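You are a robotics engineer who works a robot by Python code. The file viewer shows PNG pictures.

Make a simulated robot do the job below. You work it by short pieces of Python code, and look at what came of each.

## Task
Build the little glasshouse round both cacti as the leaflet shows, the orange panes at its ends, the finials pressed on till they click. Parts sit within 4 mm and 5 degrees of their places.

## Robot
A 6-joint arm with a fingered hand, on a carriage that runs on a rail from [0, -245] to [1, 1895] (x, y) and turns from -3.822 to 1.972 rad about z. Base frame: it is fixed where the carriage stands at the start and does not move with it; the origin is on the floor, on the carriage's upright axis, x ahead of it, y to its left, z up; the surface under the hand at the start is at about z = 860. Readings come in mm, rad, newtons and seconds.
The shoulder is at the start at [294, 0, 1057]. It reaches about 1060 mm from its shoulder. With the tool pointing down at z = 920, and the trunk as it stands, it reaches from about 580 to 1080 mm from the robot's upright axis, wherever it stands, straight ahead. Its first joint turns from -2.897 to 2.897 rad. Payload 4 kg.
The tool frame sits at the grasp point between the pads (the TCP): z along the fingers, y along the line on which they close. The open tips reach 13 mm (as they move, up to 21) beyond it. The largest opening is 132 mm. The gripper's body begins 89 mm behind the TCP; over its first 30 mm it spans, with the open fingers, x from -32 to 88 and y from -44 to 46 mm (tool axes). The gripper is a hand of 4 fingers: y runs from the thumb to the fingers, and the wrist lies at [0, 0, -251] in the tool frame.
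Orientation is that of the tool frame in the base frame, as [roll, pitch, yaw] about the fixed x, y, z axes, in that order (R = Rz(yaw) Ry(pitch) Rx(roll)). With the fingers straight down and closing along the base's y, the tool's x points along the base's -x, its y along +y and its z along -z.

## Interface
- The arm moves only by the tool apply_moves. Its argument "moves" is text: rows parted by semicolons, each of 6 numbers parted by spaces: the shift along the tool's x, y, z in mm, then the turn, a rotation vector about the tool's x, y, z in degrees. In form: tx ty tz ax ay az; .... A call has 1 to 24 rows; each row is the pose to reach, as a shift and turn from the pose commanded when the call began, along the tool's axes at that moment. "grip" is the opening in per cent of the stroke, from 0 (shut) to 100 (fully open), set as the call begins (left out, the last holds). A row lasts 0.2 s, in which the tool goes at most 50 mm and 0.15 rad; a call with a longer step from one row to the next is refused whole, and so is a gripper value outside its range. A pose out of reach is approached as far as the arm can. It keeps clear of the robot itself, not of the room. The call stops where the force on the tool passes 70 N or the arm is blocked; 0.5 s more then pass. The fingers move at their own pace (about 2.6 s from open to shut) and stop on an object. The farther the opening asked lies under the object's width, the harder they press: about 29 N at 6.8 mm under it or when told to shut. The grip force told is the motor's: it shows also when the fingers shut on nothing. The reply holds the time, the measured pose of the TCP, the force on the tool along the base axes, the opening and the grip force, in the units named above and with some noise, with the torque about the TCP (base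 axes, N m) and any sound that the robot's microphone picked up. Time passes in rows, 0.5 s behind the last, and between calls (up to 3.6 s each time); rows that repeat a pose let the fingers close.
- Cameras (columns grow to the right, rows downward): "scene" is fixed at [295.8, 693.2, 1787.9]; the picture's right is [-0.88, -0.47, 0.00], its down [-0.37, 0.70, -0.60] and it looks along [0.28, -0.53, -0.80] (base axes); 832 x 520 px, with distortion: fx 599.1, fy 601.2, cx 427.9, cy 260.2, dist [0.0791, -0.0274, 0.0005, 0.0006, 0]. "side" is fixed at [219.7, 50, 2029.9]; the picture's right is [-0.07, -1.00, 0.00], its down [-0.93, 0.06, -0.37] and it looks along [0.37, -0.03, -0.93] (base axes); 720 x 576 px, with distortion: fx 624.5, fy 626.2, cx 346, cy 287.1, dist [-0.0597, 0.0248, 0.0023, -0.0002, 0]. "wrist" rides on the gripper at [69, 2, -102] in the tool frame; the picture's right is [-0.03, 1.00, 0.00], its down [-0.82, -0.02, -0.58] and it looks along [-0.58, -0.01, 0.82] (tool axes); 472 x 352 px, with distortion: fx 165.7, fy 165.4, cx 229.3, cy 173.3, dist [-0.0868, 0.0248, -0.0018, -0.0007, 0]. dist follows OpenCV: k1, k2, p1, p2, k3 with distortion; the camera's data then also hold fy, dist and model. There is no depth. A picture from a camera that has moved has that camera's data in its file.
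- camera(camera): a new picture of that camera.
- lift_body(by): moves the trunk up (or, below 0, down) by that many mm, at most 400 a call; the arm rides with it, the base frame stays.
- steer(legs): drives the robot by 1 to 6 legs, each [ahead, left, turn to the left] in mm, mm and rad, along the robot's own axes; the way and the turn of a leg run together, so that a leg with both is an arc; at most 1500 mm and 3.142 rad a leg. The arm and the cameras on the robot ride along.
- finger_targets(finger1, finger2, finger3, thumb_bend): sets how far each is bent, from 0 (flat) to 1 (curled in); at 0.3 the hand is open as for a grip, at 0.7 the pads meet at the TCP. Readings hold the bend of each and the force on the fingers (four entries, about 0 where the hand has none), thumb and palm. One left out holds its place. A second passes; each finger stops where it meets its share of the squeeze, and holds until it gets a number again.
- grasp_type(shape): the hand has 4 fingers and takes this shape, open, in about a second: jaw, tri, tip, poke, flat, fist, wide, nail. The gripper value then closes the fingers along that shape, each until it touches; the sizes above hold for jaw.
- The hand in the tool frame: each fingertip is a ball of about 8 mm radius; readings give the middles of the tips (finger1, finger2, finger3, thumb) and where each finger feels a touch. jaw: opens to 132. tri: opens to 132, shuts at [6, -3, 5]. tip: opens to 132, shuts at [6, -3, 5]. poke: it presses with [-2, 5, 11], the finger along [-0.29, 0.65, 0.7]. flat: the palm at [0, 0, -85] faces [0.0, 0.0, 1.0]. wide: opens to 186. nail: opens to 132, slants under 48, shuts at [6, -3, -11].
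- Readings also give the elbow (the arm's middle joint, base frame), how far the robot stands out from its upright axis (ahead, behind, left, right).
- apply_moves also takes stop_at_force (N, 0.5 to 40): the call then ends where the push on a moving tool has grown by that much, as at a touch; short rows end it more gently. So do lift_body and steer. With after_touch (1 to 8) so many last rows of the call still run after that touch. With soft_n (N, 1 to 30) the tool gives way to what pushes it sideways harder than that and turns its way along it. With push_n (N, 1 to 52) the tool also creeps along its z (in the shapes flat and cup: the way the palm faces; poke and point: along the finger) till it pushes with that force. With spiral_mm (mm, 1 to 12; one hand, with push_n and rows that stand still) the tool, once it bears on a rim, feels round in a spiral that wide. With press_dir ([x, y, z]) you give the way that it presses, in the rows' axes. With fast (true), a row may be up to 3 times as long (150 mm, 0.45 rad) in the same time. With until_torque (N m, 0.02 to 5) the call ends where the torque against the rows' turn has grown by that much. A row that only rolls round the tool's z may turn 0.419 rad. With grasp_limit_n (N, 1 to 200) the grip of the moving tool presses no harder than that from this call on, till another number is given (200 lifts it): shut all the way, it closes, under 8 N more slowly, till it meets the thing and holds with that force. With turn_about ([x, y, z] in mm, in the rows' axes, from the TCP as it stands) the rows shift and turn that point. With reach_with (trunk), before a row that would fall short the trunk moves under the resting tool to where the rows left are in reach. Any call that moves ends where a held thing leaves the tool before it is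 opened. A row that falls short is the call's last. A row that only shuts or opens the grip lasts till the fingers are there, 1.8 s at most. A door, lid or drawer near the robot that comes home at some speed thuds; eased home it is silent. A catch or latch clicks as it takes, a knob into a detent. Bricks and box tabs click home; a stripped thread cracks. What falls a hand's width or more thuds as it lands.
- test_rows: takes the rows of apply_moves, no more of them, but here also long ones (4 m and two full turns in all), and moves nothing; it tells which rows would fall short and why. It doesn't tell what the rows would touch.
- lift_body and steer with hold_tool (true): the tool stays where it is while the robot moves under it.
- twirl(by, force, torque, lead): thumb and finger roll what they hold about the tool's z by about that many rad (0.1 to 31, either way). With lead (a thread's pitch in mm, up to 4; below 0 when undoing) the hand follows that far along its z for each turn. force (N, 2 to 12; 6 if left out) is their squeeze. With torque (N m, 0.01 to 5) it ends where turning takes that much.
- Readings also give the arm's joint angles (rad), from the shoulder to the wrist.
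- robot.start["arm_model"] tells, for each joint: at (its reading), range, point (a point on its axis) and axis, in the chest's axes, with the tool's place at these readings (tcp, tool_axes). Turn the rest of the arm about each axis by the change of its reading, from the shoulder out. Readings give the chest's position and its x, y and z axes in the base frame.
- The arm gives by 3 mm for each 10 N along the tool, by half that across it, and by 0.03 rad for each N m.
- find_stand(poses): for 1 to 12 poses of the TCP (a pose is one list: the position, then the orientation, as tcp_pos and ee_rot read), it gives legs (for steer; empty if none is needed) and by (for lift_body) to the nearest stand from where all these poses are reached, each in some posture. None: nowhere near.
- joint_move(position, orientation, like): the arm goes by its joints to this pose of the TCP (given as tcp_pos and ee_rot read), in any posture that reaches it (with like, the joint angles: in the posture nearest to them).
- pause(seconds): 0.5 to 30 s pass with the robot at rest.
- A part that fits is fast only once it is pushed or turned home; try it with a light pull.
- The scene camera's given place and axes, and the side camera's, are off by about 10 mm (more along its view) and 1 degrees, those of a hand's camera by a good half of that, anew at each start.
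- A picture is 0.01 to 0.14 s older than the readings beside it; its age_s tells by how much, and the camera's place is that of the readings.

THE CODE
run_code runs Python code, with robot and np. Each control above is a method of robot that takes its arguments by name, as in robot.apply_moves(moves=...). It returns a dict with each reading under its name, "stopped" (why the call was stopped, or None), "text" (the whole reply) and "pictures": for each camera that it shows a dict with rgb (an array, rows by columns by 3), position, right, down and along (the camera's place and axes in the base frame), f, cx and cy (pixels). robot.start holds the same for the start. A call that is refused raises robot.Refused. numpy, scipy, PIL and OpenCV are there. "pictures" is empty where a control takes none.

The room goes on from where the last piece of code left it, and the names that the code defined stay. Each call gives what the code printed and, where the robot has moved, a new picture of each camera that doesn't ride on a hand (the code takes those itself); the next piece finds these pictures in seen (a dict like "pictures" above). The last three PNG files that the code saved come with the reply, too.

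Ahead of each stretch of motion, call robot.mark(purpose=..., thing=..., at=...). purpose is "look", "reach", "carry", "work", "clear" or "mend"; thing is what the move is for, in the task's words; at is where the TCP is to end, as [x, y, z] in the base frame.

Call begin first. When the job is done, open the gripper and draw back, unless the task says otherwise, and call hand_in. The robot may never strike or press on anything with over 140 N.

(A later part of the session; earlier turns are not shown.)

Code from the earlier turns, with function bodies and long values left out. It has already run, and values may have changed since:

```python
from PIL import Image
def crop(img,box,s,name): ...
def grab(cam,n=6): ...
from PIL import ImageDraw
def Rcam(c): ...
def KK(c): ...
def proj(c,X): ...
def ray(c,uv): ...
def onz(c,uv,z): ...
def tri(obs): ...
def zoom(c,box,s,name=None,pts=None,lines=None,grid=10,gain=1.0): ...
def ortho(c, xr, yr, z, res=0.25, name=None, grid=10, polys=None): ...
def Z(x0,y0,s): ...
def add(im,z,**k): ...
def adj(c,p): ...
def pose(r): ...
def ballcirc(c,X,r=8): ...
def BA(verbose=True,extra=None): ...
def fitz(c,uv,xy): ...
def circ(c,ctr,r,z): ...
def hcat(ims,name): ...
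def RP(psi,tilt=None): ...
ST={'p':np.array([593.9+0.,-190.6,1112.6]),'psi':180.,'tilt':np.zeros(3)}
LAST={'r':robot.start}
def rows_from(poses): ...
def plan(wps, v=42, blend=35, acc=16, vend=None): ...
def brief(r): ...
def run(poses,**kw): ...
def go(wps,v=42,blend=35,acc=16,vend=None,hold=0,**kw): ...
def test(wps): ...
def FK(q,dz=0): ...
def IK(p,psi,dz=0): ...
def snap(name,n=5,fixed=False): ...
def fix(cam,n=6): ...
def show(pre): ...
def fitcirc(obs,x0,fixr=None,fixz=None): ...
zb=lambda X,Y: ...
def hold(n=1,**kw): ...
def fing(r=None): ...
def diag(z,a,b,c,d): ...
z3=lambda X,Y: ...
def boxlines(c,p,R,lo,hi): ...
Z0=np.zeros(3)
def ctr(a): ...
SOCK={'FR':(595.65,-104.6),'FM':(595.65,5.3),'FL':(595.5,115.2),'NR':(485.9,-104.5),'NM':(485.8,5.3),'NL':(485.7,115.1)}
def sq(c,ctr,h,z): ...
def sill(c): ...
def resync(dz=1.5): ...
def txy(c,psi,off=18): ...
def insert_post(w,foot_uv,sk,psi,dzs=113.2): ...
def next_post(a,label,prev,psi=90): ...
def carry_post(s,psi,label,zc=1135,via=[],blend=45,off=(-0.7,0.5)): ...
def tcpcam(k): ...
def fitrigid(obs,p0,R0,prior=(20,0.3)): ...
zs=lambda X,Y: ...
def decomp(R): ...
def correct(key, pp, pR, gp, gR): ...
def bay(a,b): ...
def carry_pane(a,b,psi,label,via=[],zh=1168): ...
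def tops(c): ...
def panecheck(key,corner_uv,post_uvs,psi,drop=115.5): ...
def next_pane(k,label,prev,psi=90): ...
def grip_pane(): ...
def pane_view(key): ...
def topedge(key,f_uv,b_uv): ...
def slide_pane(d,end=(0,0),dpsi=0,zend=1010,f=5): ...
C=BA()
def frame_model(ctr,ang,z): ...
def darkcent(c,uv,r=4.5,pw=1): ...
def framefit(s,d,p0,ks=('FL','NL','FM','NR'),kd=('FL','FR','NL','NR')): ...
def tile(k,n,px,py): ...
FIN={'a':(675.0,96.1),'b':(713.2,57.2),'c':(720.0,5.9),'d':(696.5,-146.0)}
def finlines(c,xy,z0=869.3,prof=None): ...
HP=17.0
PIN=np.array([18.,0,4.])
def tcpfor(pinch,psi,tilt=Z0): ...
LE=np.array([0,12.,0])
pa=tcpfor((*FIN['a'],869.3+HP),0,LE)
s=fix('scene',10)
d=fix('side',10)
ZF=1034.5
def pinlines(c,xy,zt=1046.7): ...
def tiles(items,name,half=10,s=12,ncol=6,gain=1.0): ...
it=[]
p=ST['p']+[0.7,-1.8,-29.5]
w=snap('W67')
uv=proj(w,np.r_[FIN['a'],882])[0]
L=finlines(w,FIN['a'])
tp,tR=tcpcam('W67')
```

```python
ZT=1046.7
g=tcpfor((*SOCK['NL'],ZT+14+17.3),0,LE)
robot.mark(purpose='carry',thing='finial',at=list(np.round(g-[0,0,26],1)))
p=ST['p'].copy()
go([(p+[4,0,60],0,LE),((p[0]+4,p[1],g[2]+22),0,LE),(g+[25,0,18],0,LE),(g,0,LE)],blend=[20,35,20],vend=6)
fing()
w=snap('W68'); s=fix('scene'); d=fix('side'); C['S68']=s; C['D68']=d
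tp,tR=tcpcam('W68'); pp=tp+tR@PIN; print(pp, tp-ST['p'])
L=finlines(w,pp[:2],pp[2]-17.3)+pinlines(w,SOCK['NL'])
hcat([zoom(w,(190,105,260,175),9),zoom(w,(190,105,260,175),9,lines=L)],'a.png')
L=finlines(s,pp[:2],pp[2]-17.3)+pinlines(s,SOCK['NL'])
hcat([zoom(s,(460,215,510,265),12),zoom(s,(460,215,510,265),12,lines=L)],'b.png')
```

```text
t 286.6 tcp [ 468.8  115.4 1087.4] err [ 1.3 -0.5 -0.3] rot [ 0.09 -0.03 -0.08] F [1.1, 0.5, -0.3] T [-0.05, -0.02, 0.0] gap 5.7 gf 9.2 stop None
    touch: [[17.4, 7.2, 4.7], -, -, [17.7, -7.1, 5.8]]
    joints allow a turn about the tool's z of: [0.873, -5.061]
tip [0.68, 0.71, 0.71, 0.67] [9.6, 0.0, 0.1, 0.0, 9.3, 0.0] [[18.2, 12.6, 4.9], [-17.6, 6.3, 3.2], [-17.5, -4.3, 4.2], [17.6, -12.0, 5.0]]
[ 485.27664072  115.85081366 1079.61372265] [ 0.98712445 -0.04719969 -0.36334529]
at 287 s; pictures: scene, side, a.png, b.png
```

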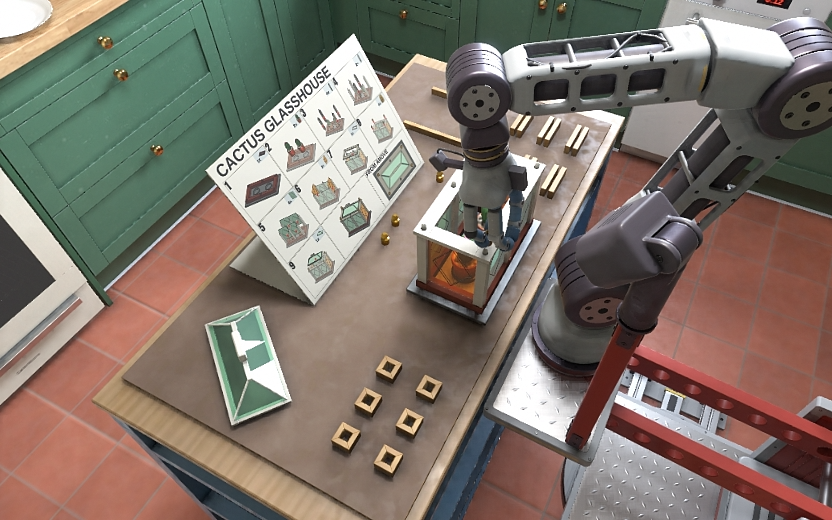

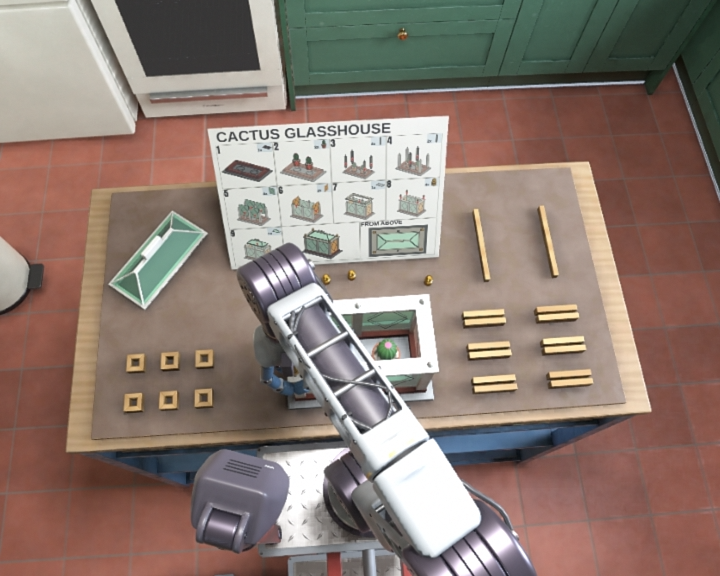

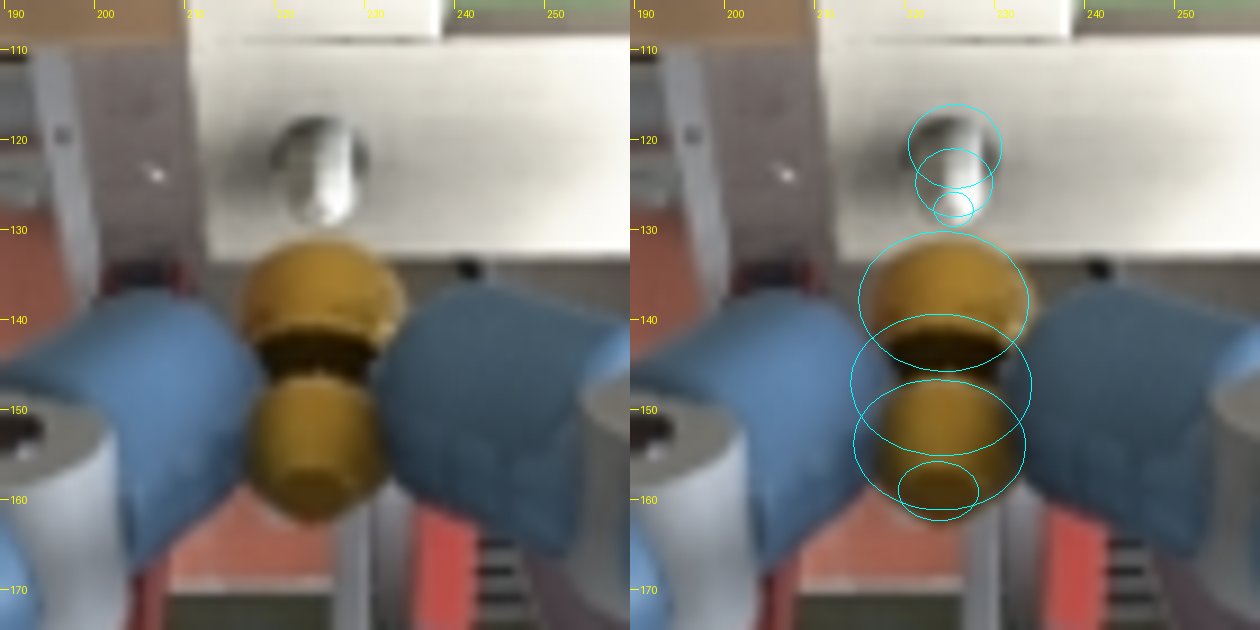

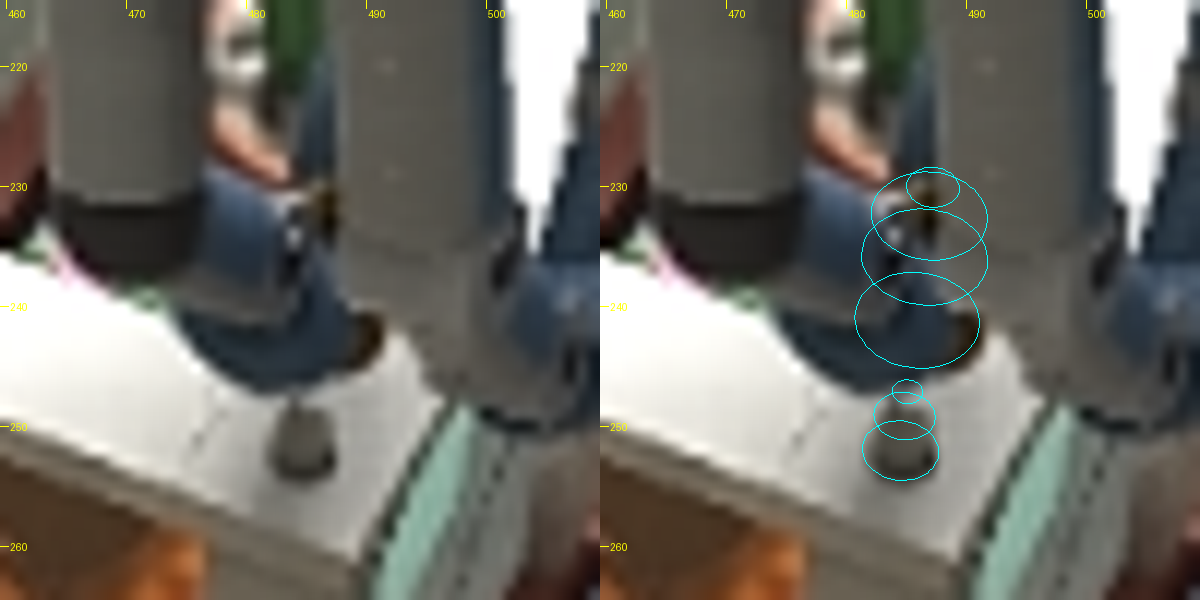

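```python
x,y,z=ST['p']; x+=1.0; y+=0.2; z0=z
r=run([((x,y,z-dz),0,LE) for dz in (3,7,11,14,16,18,20,22,24,26,28,30)],stop_at_force=3)
fing()
w=snap('W69')
tp,tR=tcpcam('W69'); pp=tp+tR@PIN; print(pp, 'bottom by tcp', r['tcp_pos'][2]-7.65-17.3)
L=finlines(w,pp[:2],pp[2]-17.3)+pinlines(w,SOCK['NL'])
hcat([zoom(w,(190,105,260,175),9),zoom(w,(190,105,260,175),9,lines=L)],'a.png')
```

```text
t 289.3 tcp [ 469.5  114.8 1061.3] err [ 1.  -1.3  3.6] rot [ 0.09  0.03 -0.08] F [0.5, 0.3, -0.2] T [0.01, 0.04, 0.01] gap 5.0 gf 12.3 stop stopped in row 11: the force on the tool changed by as much as was asked; the commanded pose now lies on the row's line, as far along as the tool got
    touch: [[17.6, 7.4, 4.7], -, -, [17.7, -7.5, 4.7]]
    joints allow a turn about the tool's z of: [0.873, -5.061]
    heard: snap
    stopped in row 11: the force on the tool changed by as much as was asked; the commanded pose now lies on the row's line, as far along as the tool got
tip [0.68, 0.71, 0.71, 0.68] [12.2, 0.1, 0.0, 0.0, 11.9, 0.1] [[18.2, 12.6, 4.9], [-17.6, 6.3, 3.2], [-17.5, -4.3, 4.2], [18.3, -10.6, 5.4]]
[ 486.38912731  116.945641   1053.61311777] bottom by tcp 1036.35
at 289 s; pictures: scene, side, a.png
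```

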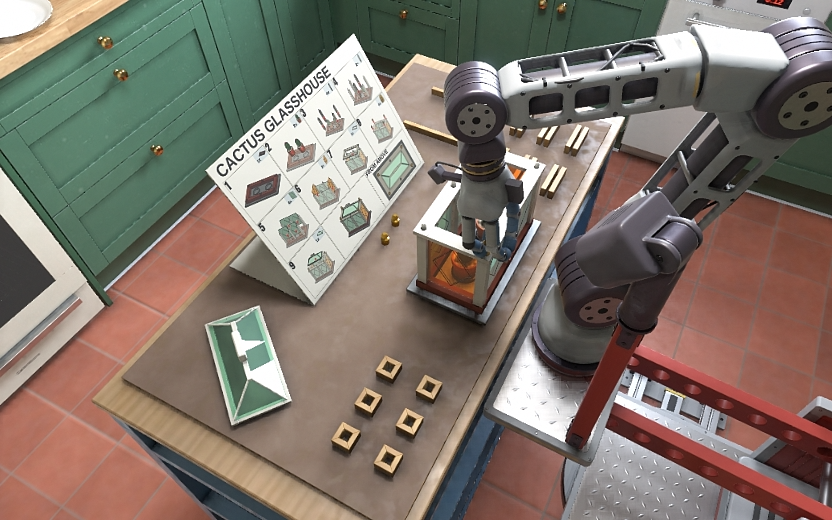

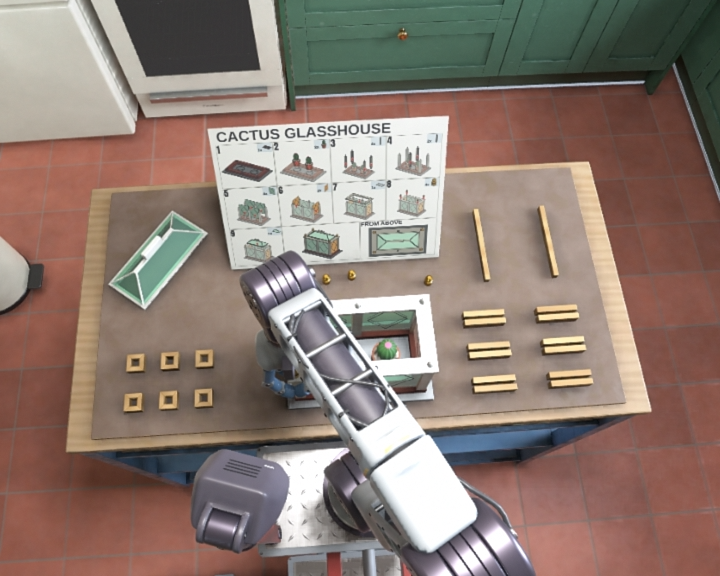

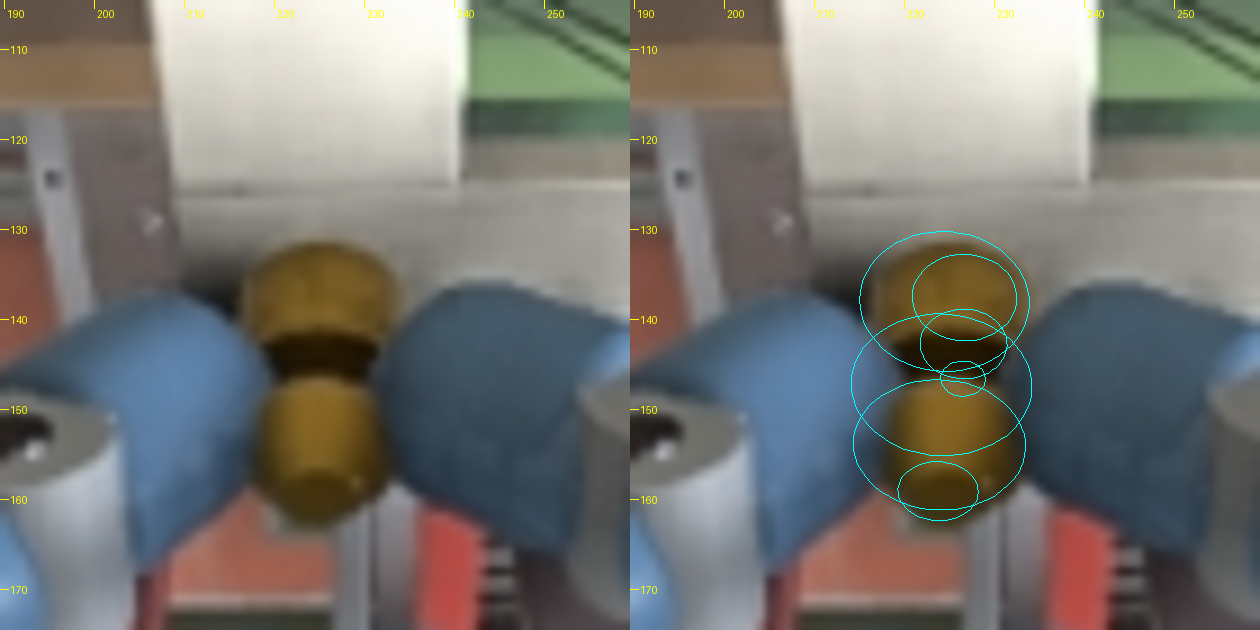

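```python
resync(0.8)
robot.mark(purpose='work',thing='finial',at=list(np.round(ST['p'],1)))
x,y,z=ST['p']
r=run([((x,y,z-dz),0,LE) for dz in (1,2,3,4)],stop_at_force=6)
fing(); resync(0.8)
w=snap('W70')
x,y,z=ST['p']
r=run([((x,y,z+dz),0,LE) for dz in (1,2,2.5,2.5,2.5,2.5)],stop_at_force=3)
fing()
w2=snap('W71')
hcat([zoom(C[k],(190,105,260,175),7) for k in ('W69','W70','W71')],'a.png')
```

```text
t 290.6 tcp [ 469.7  116.3 1061. ] err [1.2 0.2 2.9] rot [ 0.09 -0.03 -0.13] F [-0.6, -0.2, 0.4] T [0.03, 0.0, 0.0] gap 5.6 gf 17.1 stop stopped in row 4: the force on the tool changed by as much as was asked; the commanded pose now lies on the row's line, as far along as the tool got
    touch: [[17.8, 6.5, 5.2], -, -, [17.6, -7.3, 4.6]]
    joints allow a turn about the tool's z of: [0.873, -5.061]
    stopped in row 4: the force on the tool changed by as much as was asked; the commanded pose now lies on the row's line, as far along as the tool got
tip [0.68, 0.71, 0.71, 0.67] [16.9, 0.1, 0.0, 0.0, 16.8, 0.0] [[18.9, 11.8, 4.8], [-17.6, 6.3, 3.2], [-17.5, -4.3, 4.2], [18.4, -11.0, 4.7]]
t 292.0 tcp [ 469.6  115.1 1063.8] err [ 1.1 -1.  -0.5] rot [ 0.09  0.03 -0.13] F [-0.3, -0.1, -1.4] T [-0.02, 0.02, -0.02] gap 5.6 gf 8.5 stop None
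    mean force: [0.5, 0.26, -1.54]
    touch: [[17.6, 7.0, 5.6], -, -, [17.6, -6.2, 5.0]]
    joints allow a turn about the tool's z of: [0.873, -5.061]
tip [0.68, 0.71, 0.71, 0.67] [10.1, 0.1, 0.0, 0.0, 10.0, 0.0] [[17.9, 12.0, 5.1], [-17.6, 6.3, 3.2], [-17.4, -5.8, 3.5], [17.9, -11.3, 4.5]]
at 292 s; pictures: scene, side, a.png
```

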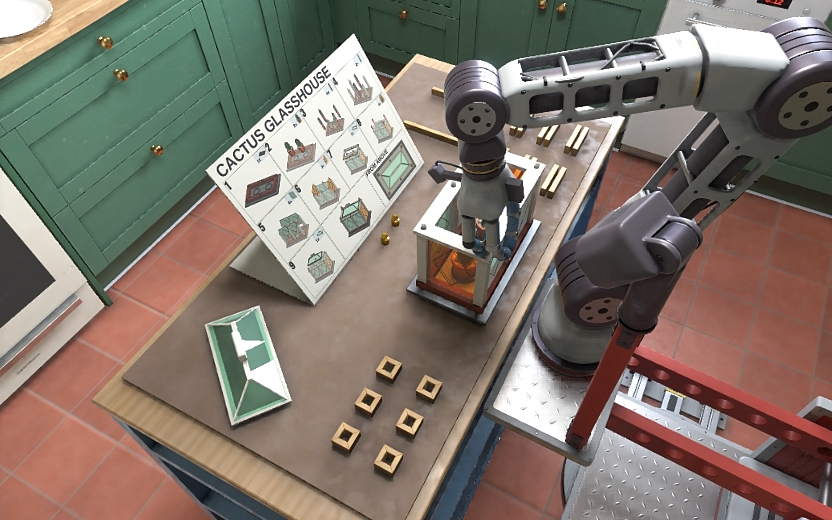

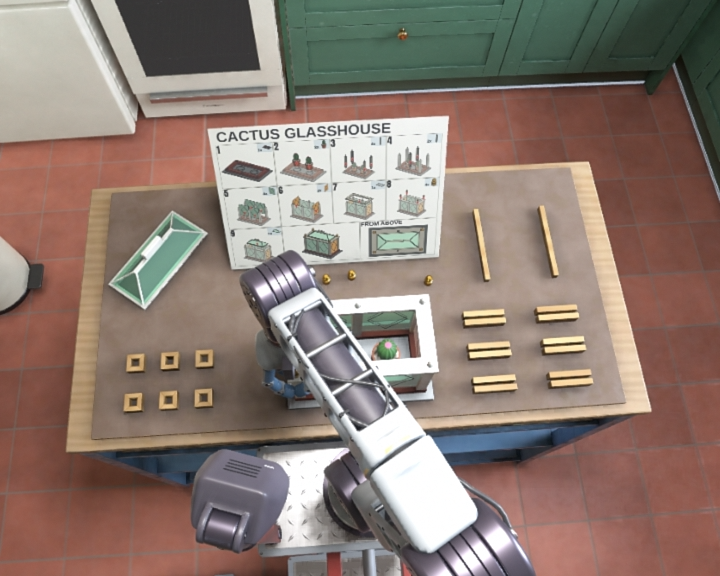

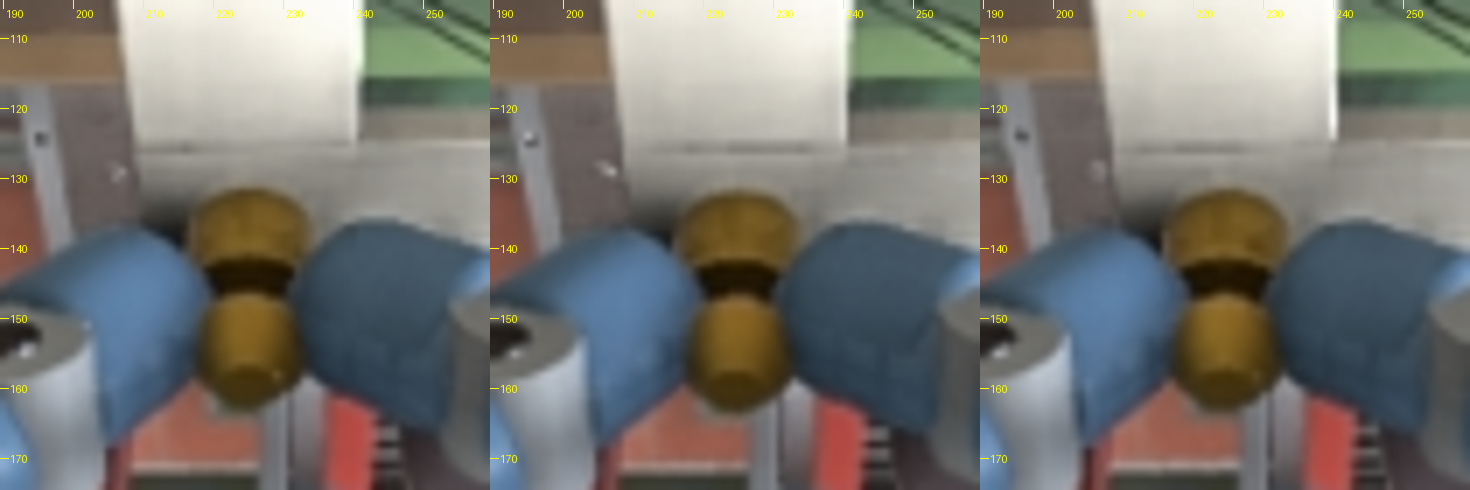

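```python
x,y,z=ST['p']
r=run([((x,y,z-dz),0,LE) for dz in (2,3.5,5,6)],stop_at_force=4)
resync(0.8)
robot.mark(purpose='clear',thing='finial',at=list(np.round(ST['p']+[0,0,40],1)))
hold(1,grip=23); fing()
x,y,z=ST['p']
pb=tcpfor((*FIN['b'],869.3+HP),-20)
robot.mark(purpose='reach',thing='finial',at=list(np.round(pb,1)))
if LAST['r']['finger_gap']>26:
    go([((x,y,1105),0,LE),((pb[0]-8,pb[1],1100),-20,Z0),(pb+[0,0,30],-20,Z0)],blend=[20,35],vend=6)
fing()
w=snap('W72')
def finview(w,xy,z0=869.3,name='b.png',extra=[]):
    uv=np.round(proj(w,np.r_[xy,z0+13])[0]); L=finlines(w,xy,z0)+extra; box=(uv[0]-30,uv[1]-30,uv[0]+30,uv[1]+30)
    hcat([zoom(w,box,10),zoom(w,box,10,lines=L)],name)
zoom(w,(0,0,472,352),2,'a.png',grid=50)
finview(w,FIN['b'])
tp,tR=tcpcam('W72'); print(tp+tR@PIN, tp-ST['p'])
```

```text
t 293.3 tcp [ 470.   114.8 1062.1] err [ 1.5 -1.3  3.8] rot [ 0.09 -0.03 -0.13] F [0.8, -0.1, 0.3] T [0.04, -0.04, -0.01] gap 5.7 gf 11.7 stop stopped in row 4: the force on the tool changed by as much as was asked; the commanded pose now lies on the row's line, as far along as the tool got
    touch: [[17.6, 6.8, 5.7], -, -, [18.0, -6.8, 5.0]]
    joints allow a turn about the tool's z of: [0.873, -5.061]
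    stopped in row 4: the force on the tool changed by as much as was asked; the commanded pose now lies on the row's line, as far along as the tool got
t 294.7 tcp [ 470.   114.8 1061.8] err [ 1.5 -1.3 -1.1] rot [ 0.09  0.03 -0.13] F [-1.2, 1.0, -0.1] T [0.0, -0.01, -0.02] gap 32.3 gf 0.1 stop None
    mean force: [-0.01, -0.1, 0.75]
    joints allow a turn about the tool's z of: [0.873, -5.061]
tip [0.6, 0.61, 0.61, 0.6] [0.0, 0.0, 0.0, 0.0, 0.0, 0.0] [[18.2, 23.9, 5.3], [-18.8, 22.9, 4.9], [-17.6, -21.9, 4.1], [17.7, -24.2, 5.6]]
t 298.0 tcp [694.5  62.8 919.8] err [-0.4 -1.4 -2.5] rot [-0.09  0.03 -0.11] F [-0.3, 0.0, -1.5] T [0.03, 0.0, 0.0] gap 32.1 gf 0.1 stop None
    joints allow a turn about the tool's z of: [0.873, -5.061]
tip [0.61, 0.61, 0.61, 0.6] [0.0, 0.0, 0.0, 0.0, 0.0, 0.0] [[18.0, 23.1, 5.7], [-18.8, 22.9, 4.9], [-17.2, -23.1, 4.3], [18.1, -22.5, 4.9]]
[712.47144405  55.71044456 915.80636764] [ 0.67819361 -2.24757326 -2.53009765]
at 298 s; pictures: scene, side, a.png, b.png
```

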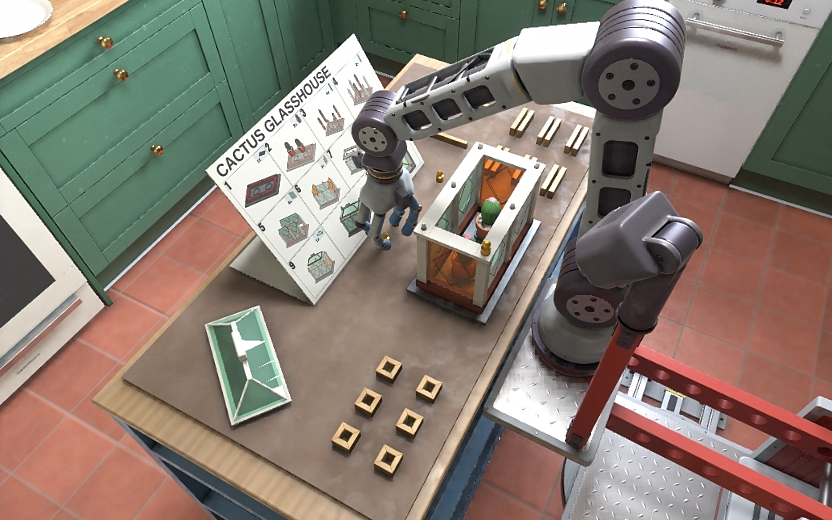

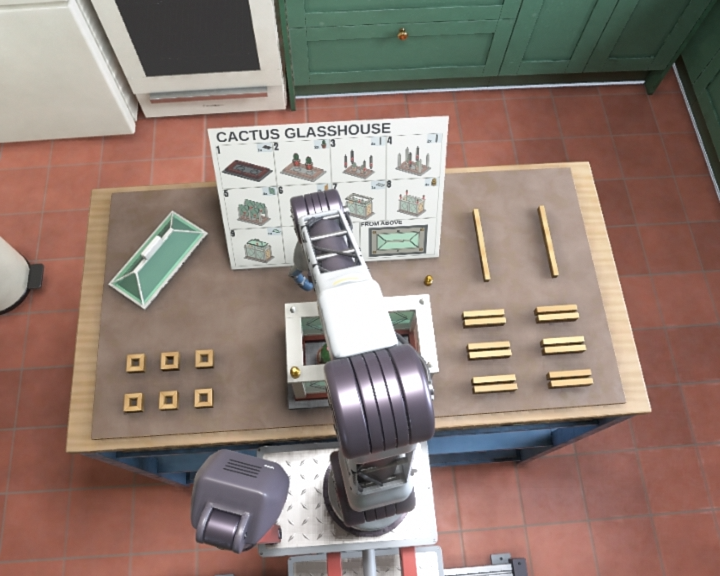

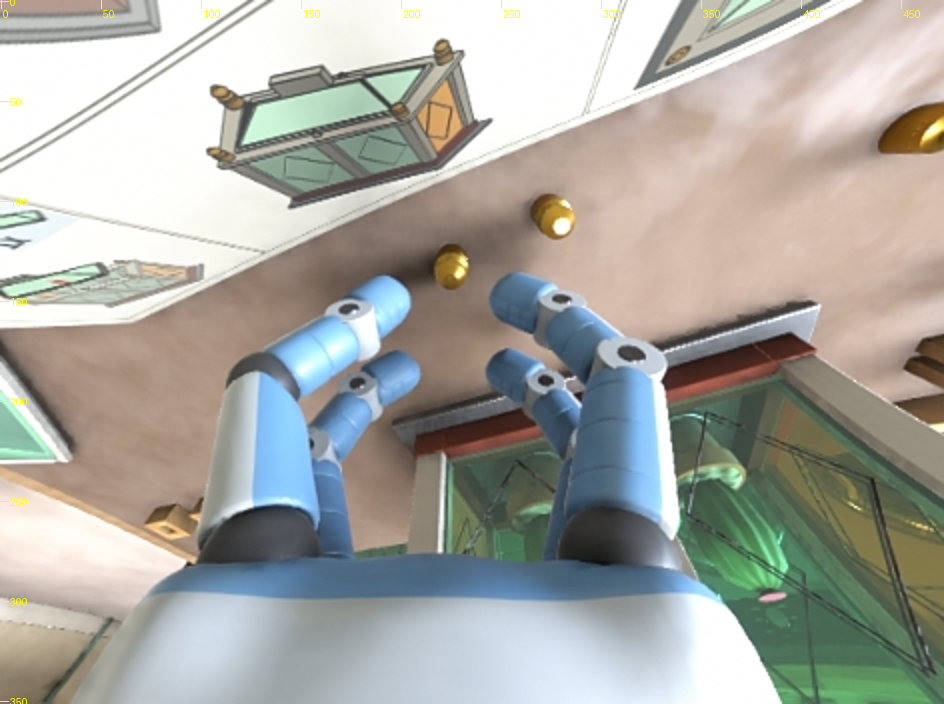

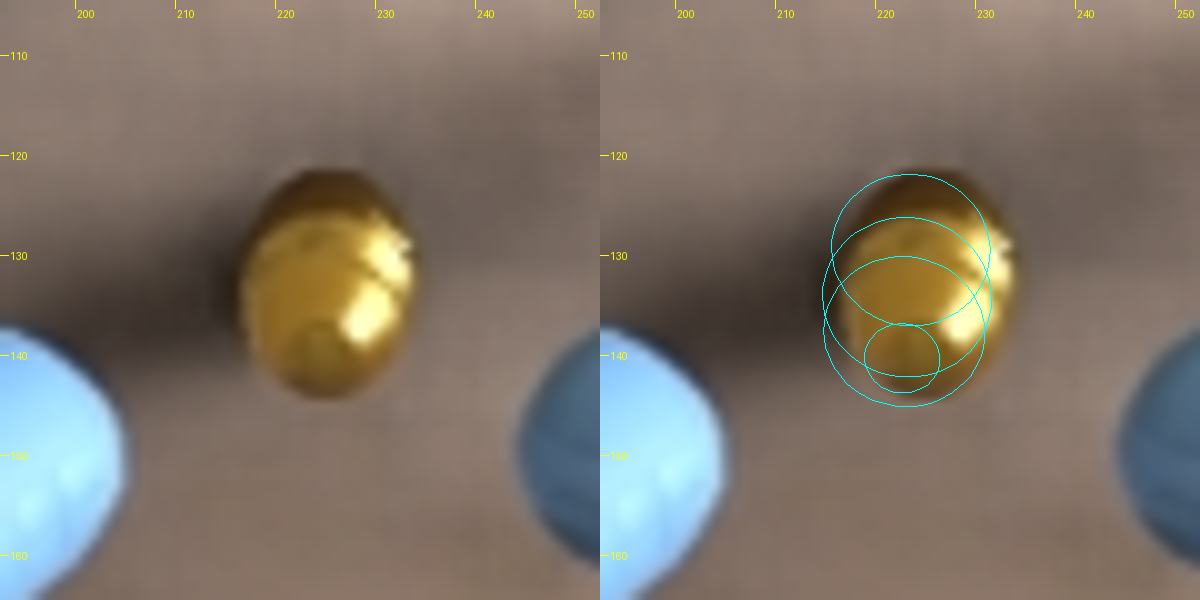

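```python
def pickfin(dxy,dz=-29.5):
    p=ST['p']+[dxy[0],dxy[1],dz]
    go([(p,ST['psi'],Z0)],v=12,acc=6,vend=4)
    r=hold(6,grip=0,grasp_limit_n=20); fing()
    ff=r['finger forces']; return ff[0]>8 and ff[4]>8
def carryfin(k,psi):
    g=tcpfor((*SOCK[k],ZT+13+17.3),psi)
    robot.mark(purpose='carry',thing='finial',at=list(np.round(g-[0,0,25],1)))
    p=ST['p'].copy(); u=p[:2]-g[:2]; u/=np.linalg.norm(u)
    go([((p[0],p[1],g[2]+20),ST['psi'],Z0),(g+[22*u[0],22*u[1],17],psi,Z0),(g,psi,Z0)],blend=[35,20],vend=6)
    fing()
def pinview(key,k):
    w=snap(key); tp,tR=tcpcam(key); pp=tp+tR@PIN; print('pinch',pp, tp-ST['p'])
    L=finlines(w,pp[:2],pp[2]-17.3)+pinlines(w,SOCK[k])
    hcat([zoom(w,(190,105,260,175),9),zoom(w,(190,105,260,175),9,lines=L)],'a.png')
    s=fix('scene'); C['S'+key[1:]]=s
    uv=np.round(proj(s,np.r_[SOCK[k],1055])[0]); box=(uv[0]-25,uv[1]-25,uv[0]+25,uv[1]+25)
    L=finlines(s,pp[:2],pp[2]-17.3)+pinlines(s,SOCK[k])
    hcat([zoom(s,box,12),zoom(s,box,12,lines=L)],'b.png')
    return w,pp
ok=pickfin((0.6,-0.5))
w=snap('W73'); tp,tR=tcpcam('W73'); pp=tp+tR@PIN; print(pp); finview(w,pp[:2],pp[2]-17.3,'c.png')
if ok:
    carryfin('FL',-20); w,pp=pinview('W74','FL')
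```

```text
t 299.3 tcp [696.7  63.  892. ] err [ 1.2 -0.7 -0.8] rot [-0.05  0.14 -0.11] F [0.5, -0.3, -1.3] T [-0.01, -0.01, -0.01] gap 32.1 gf 0.0 stop None
    joints allow a turn about the tool's z of: [0.873, -5.061]
t 301.6 tcp [696.8  63.  892.1] err [ 1.3 -0.7 -0.7] rot [-0.09  0.03 -0.11] F [0.4, 0.3, 0.0] T [0.0, -0.02, -0.03] gap 7.7 gf 20.4 stop None
    mean force: [-0.09, -0.09, 0.29]
    touch: [[17.8, 7.0, 4.3], -, -, [18.0, -6.9, 4.1]]
    joints allow a turn about the tool's z of: [0.873, -5.061]
tip [0.68, 0.72, 0.72, 0.67] [18.0, 0.0, 0.0, 0.0, 17.7, 0.0] [[18.3, 12.5, 4.2], [-17.9, 4.8, 4.4], [-17.9, -5.1, 4.3], [18.0, -11.1, 4.4]]
[714.2242423   57.45834924 887.48963773]
t 304.7 tcp [ 579.4  121.2 1082.7] err [ 2.2 -1.  -0.3] rot [-0.09  0.03 -0.11] F [-0.4, -0.7, 0.0] T [0.02, 0.0, 0.01] gap 8.0 gf 19.8 stop None
    touch: [[17.5, 7.0, 4.2], -, -, [18.4, -7.1, 3.8]]
    joints allow a turn about the tool's z of: [0.524, -5.236]
tip [0.68, 0.72, 0.72, 0.67] [18.2, 0.1, 0.1, 0.1, 18.0, 0.0] [[18.3, 12.5, 4.2], [-17.9, 4.8, 4.4], [-17.9, -5.1, 4.3], [18.0, -11.1, 4.4]]
pinch [ 595.65128597  115.04676415 1076.83037963] [ 1.55586006 -0.92316467 -2.19676838]
at 305 s; pictures: scene, side, c.png, a.png, b.png
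```

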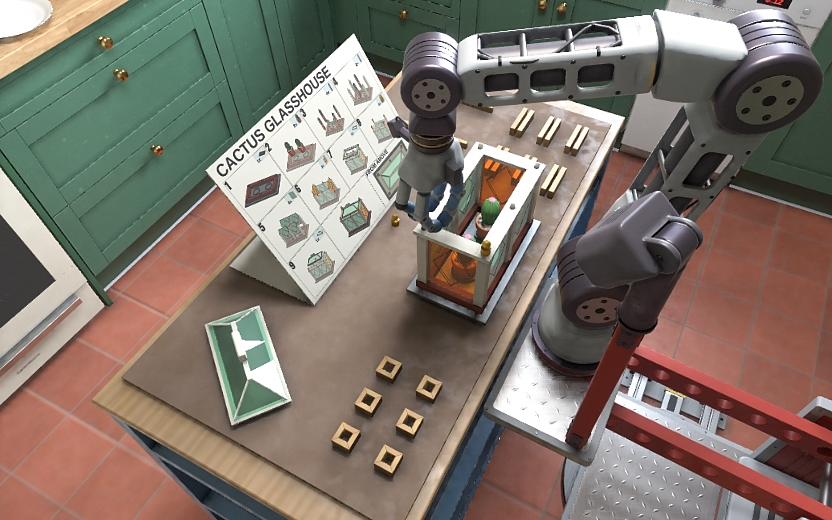

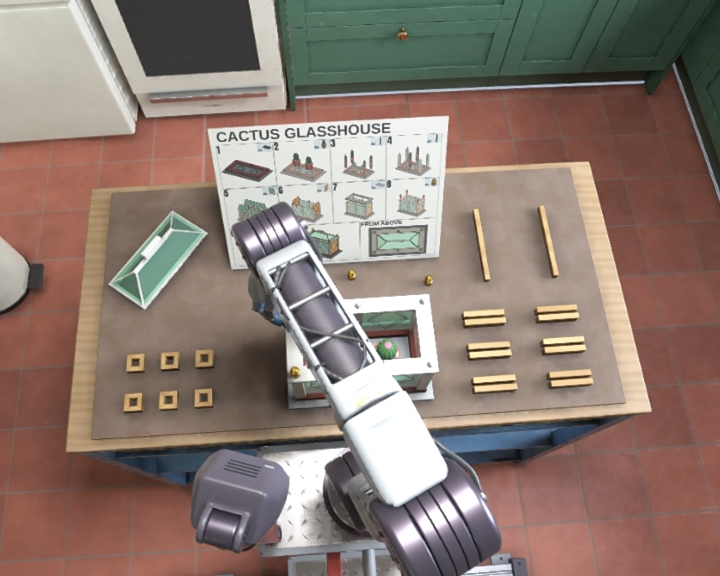

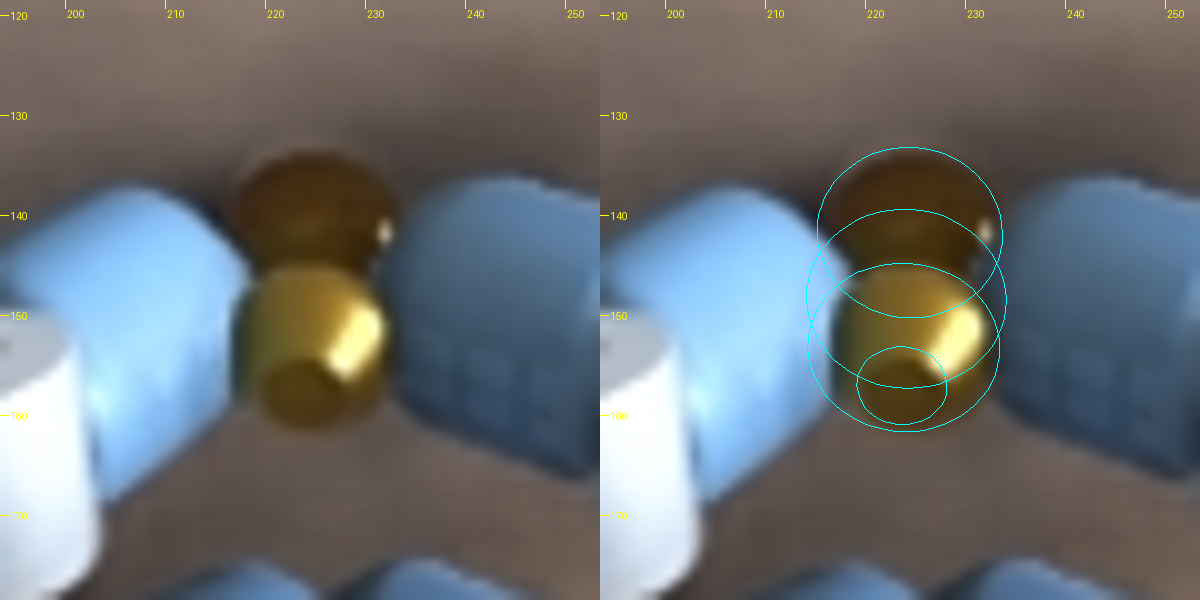

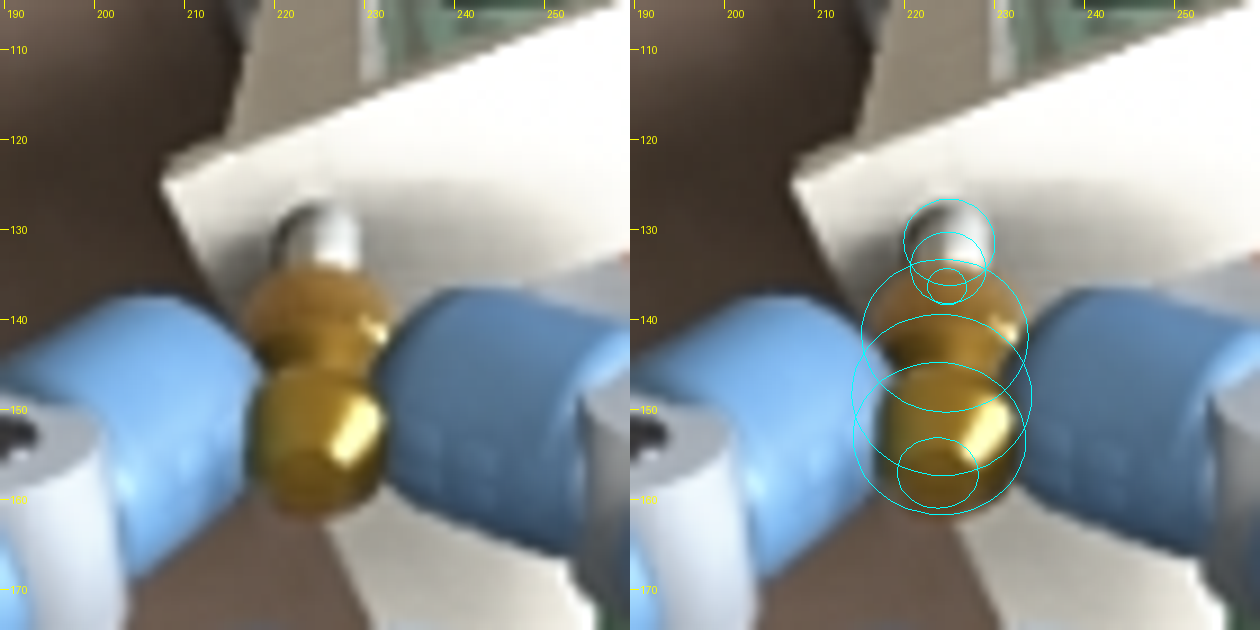

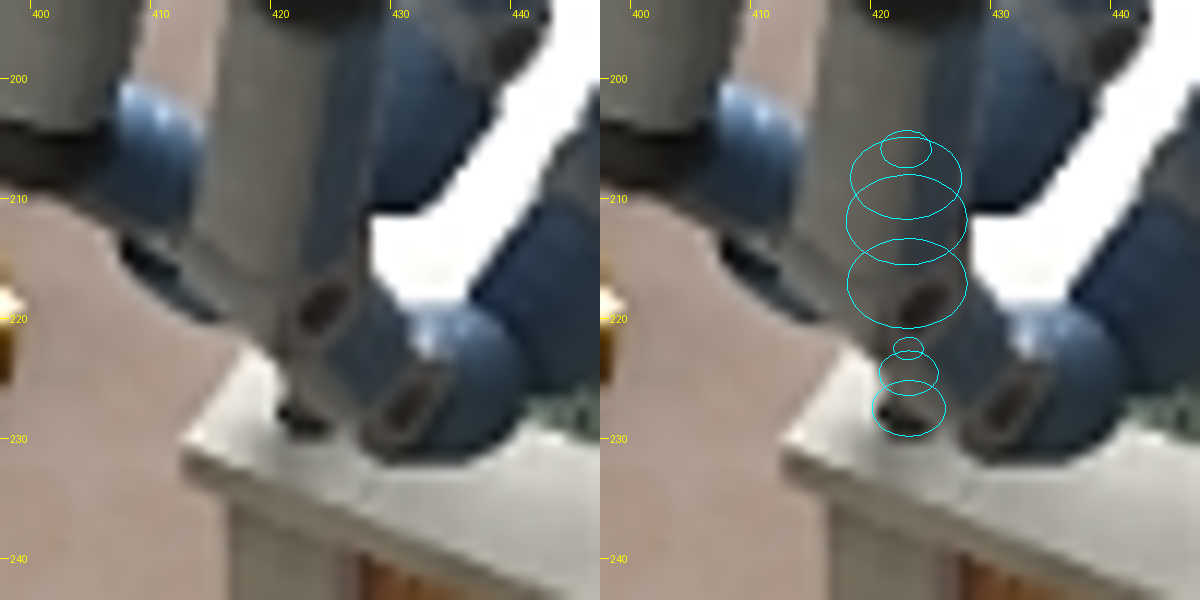

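```python
def pressfin(dxy,key):
    x,y,z=ST['p']; x+=dxy[0]; y+=dxy[1]; psi=ST['psi']
    r=run([((x,y,z-dz),psi,Z0) for dz in (3,7,11,14,17,20,22,24,26,28,30)],stop_at_force=7)
    fing(); resync(0.8); print('bottom',r['tcp_pos'][2]-4-17.3)
    snap(key+'a')
    if 'snap' not in r['text'] and 'click' not in r['text']: return False
    robot.mark(purpose='work',thing='finial',at=list(np.round(ST['p'],1)))
    x,y,z=ST['p']
    r=run([((x,y,z+dz),psi,Z0) for dz in (1,2,2.5,2.5,2.5)],stop_at_force=3)
    snap(key+'b')
    hcat([zoom(C[k],(190,105,260,175),8) for k in (key+'a',key+'b')],'a.png')
    return True
ok=pressfin((0.2,-0.4),'W75'); print(ok)
```

```text
t 307.4 tcp [ 579.1  120.1 1057.2] err [ 1.7 -1.7  4.2] rot [-0.13 -0.08 -0.11] F [0.4, 0.0, 2.2] T [-0.06, -0.03, 0.03] gap 8.0 gf 19.7 stop stopped in row 11: the force on the tool changed by as much as was asked; the commanded pose now lies on the row's line, as far along as the tool got
    touch: [[18.0, 7.7, 4.7], -, -, [17.2, -7.7, 3.8]]
    joints allow a turn about the tool's z of: [0.524, -5.236]
    heard: snap
    stopped in row 11: the force on the tool changed by as much as was asked; the commanded pose now lies on the row's line, as far along as the tool got
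tip [0.68, 0.72, 0.72, 0.67] [19.8, 0.0, 0.0, 0.0, 19.0, 0.0] [[18.3, 12.5, 4.2], [-17.9, 4.8, 4.4], [-17.9, -5.1, 4.3], [17.8, -10.7, 4.4]]
bottom 1035.9
t 308.6 tcp [ 578.8  119.2 1058.5] err [ 1.4 -2.6 -2. ] rot [-0.05  0.14 -0.11] F [-0.8, -0.1, -1.7] T [-0.01, 0.04, -0.02] gap 7.7 gf 8.7 stop None
    mean force: [-0.5, -0.07, -1.16]
    touch: [[17.6, 7.6, 4.9], -, -, [16.9, -6.9, 3.6]]
    joints allow a turn about the tool's z of: [0.524, -5.236]
True
at 309 s; pictures: scene, side, a.png
```

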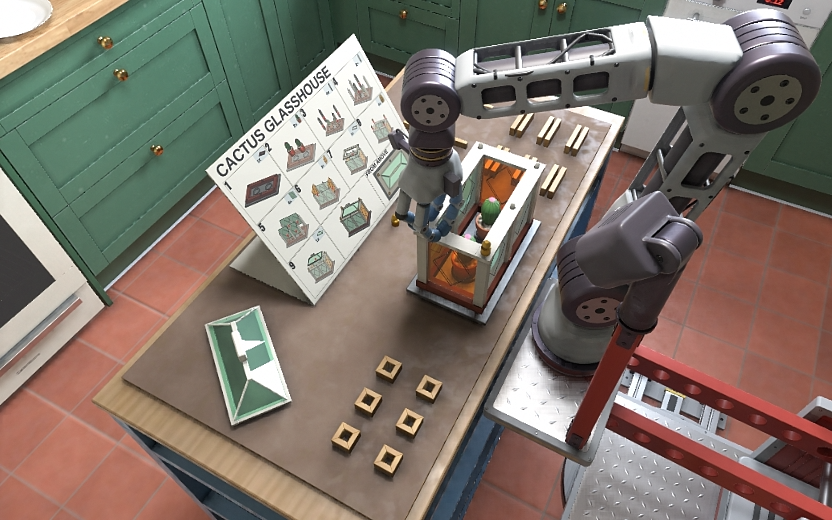

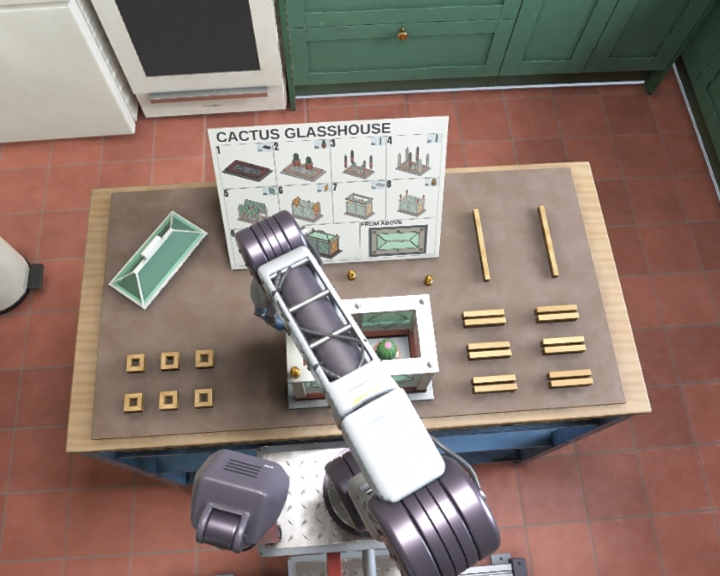

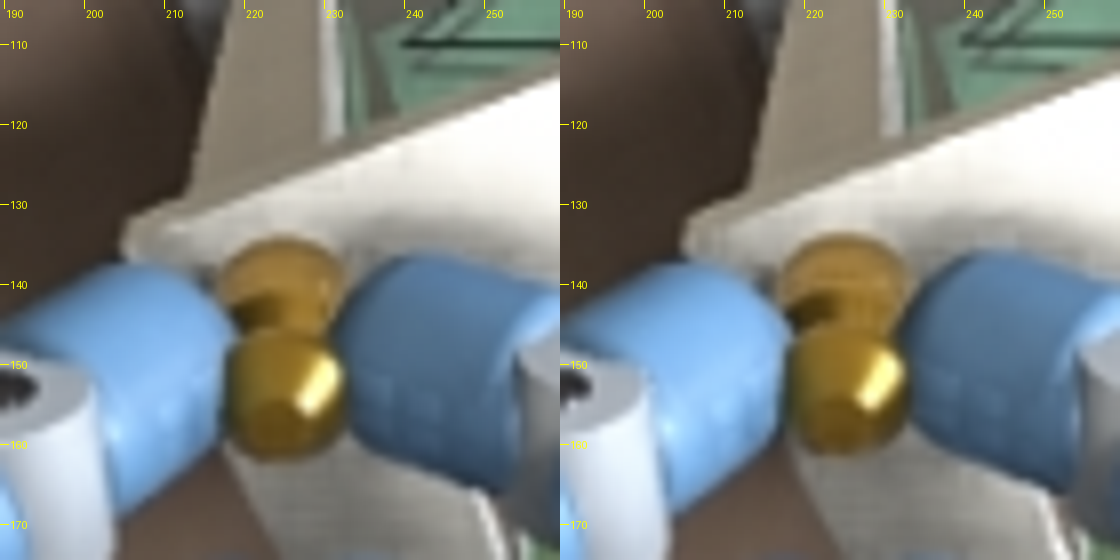

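```python
def letgo():
    x,y,z=ST['p']; psi=ST['psi']
    r=run([((x,y,z-dz),psi,Z0) for dz in (1.5,3,4.5,5.5)],stop_at_force=4)
    if r['stopped']: resync(0.8)
    robot.mark(purpose='clear',thing='finial',at=list(np.round(ST['p']+[0,0,40],1)))
    r=hold(1,grip=23); fing(); return r['finger_gap']>26
def tofin(n,psi,key):
    x,y,z=ST['p']; pb=tcpfor((*FIN[n],869.3+HP),psi)
    robot.mark(purpose='reach',thing='finial',at=list(np.round(pb,1)))
    go([((x,y,1100),ST['psi'],Z0),((pb[0],pb[1],1098),psi,Z0),(pb+[0,0,30],psi,Z0)],blend=[18,32],vend=6)
    w=snap(key); zoom(w,(0,0,472,352),2,'a.png',grid=50); finview(w,FIN[n])
    tp,tR=tcpcam(key); print('pinch',tp+tR@PIN, tp-ST['p']); fing(); return w
if letgo(): w=tofin('c',-10,'W76')
```

```text
t 310.0 tcp [ 579.9  121.  1056.5] err [ 2.5 -0.8  1.5] rot [-0.09  0.03 -0.11] F [-0.6, 1.6, 0.3] T [0.02, 0.01, 0.04] gap 7.6 gf 15.0 stop stopped in row 4: the force on the tool changed by as much as was asked; the commanded pose now lies on the row's line, as far along as the tool got
    touch: [[18.2, 7.5, 4.9], -, -, [17.3, -7.6, 4.1]]
    joints allow a turn about the tool's z of: [0.524, -5.236]
    stopped in row 4: the force on the tool changed by as much as was asked; the commanded pose now lies on the row's line, as far along as the tool got
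t 311.6 tcp [ 579.9  121.  1056.5] err [ 2.5 -0.8 -0.8] rot [-0.09  0.03 -0.11] F [0.0, -0.5, -0.5] T [-0.04, 0.01, 0.0] gap 29.8 gf 0.1 stop None
    mean force: [0.29, 0.13, 0.34]
    joints allow a turn about the tool's z of: [0.524, -5.236]
tip [0.61, 0.61, 0.61, 0.61] [0.1, 0.0, 0.0, 0.0, 0.1, 0.0] [[18.3, 22.8, 4.7], [-17.2, 22.8, 4.5], [-17.7, -22.3, 5.3], [18.1, -23.1, 5.2]]
t 314.7 tcp [703.1   8.3 922.8] err [ 2.2 -1.5  0.5] rot [0.04 0.05 0.03] F [-0.2, -0.4, 0.1] T [0.05, -0.01, -0.03] gap 30.1 gf 0.0 stop None
    joints allow a turn about the tool's z of: [1.222, -4.712]
pinch [720.9694858    7.2710617  918.13005046] [ 2.35812413  0.54376486 -0.1991862 ]
tip [0.61, 0.61, 0.61, 0.61] [0.0, 0.0, 0.1, 0.0, 0.1, 0.0] [[18.3, 22.8, 4.7], [-17.2, 22.8, 4.5], [-17.7, -22.3, 5.3], [18.1, -23.1, 5.2]]
at 315 s; pictures: scene, side, a.png, b.png
```

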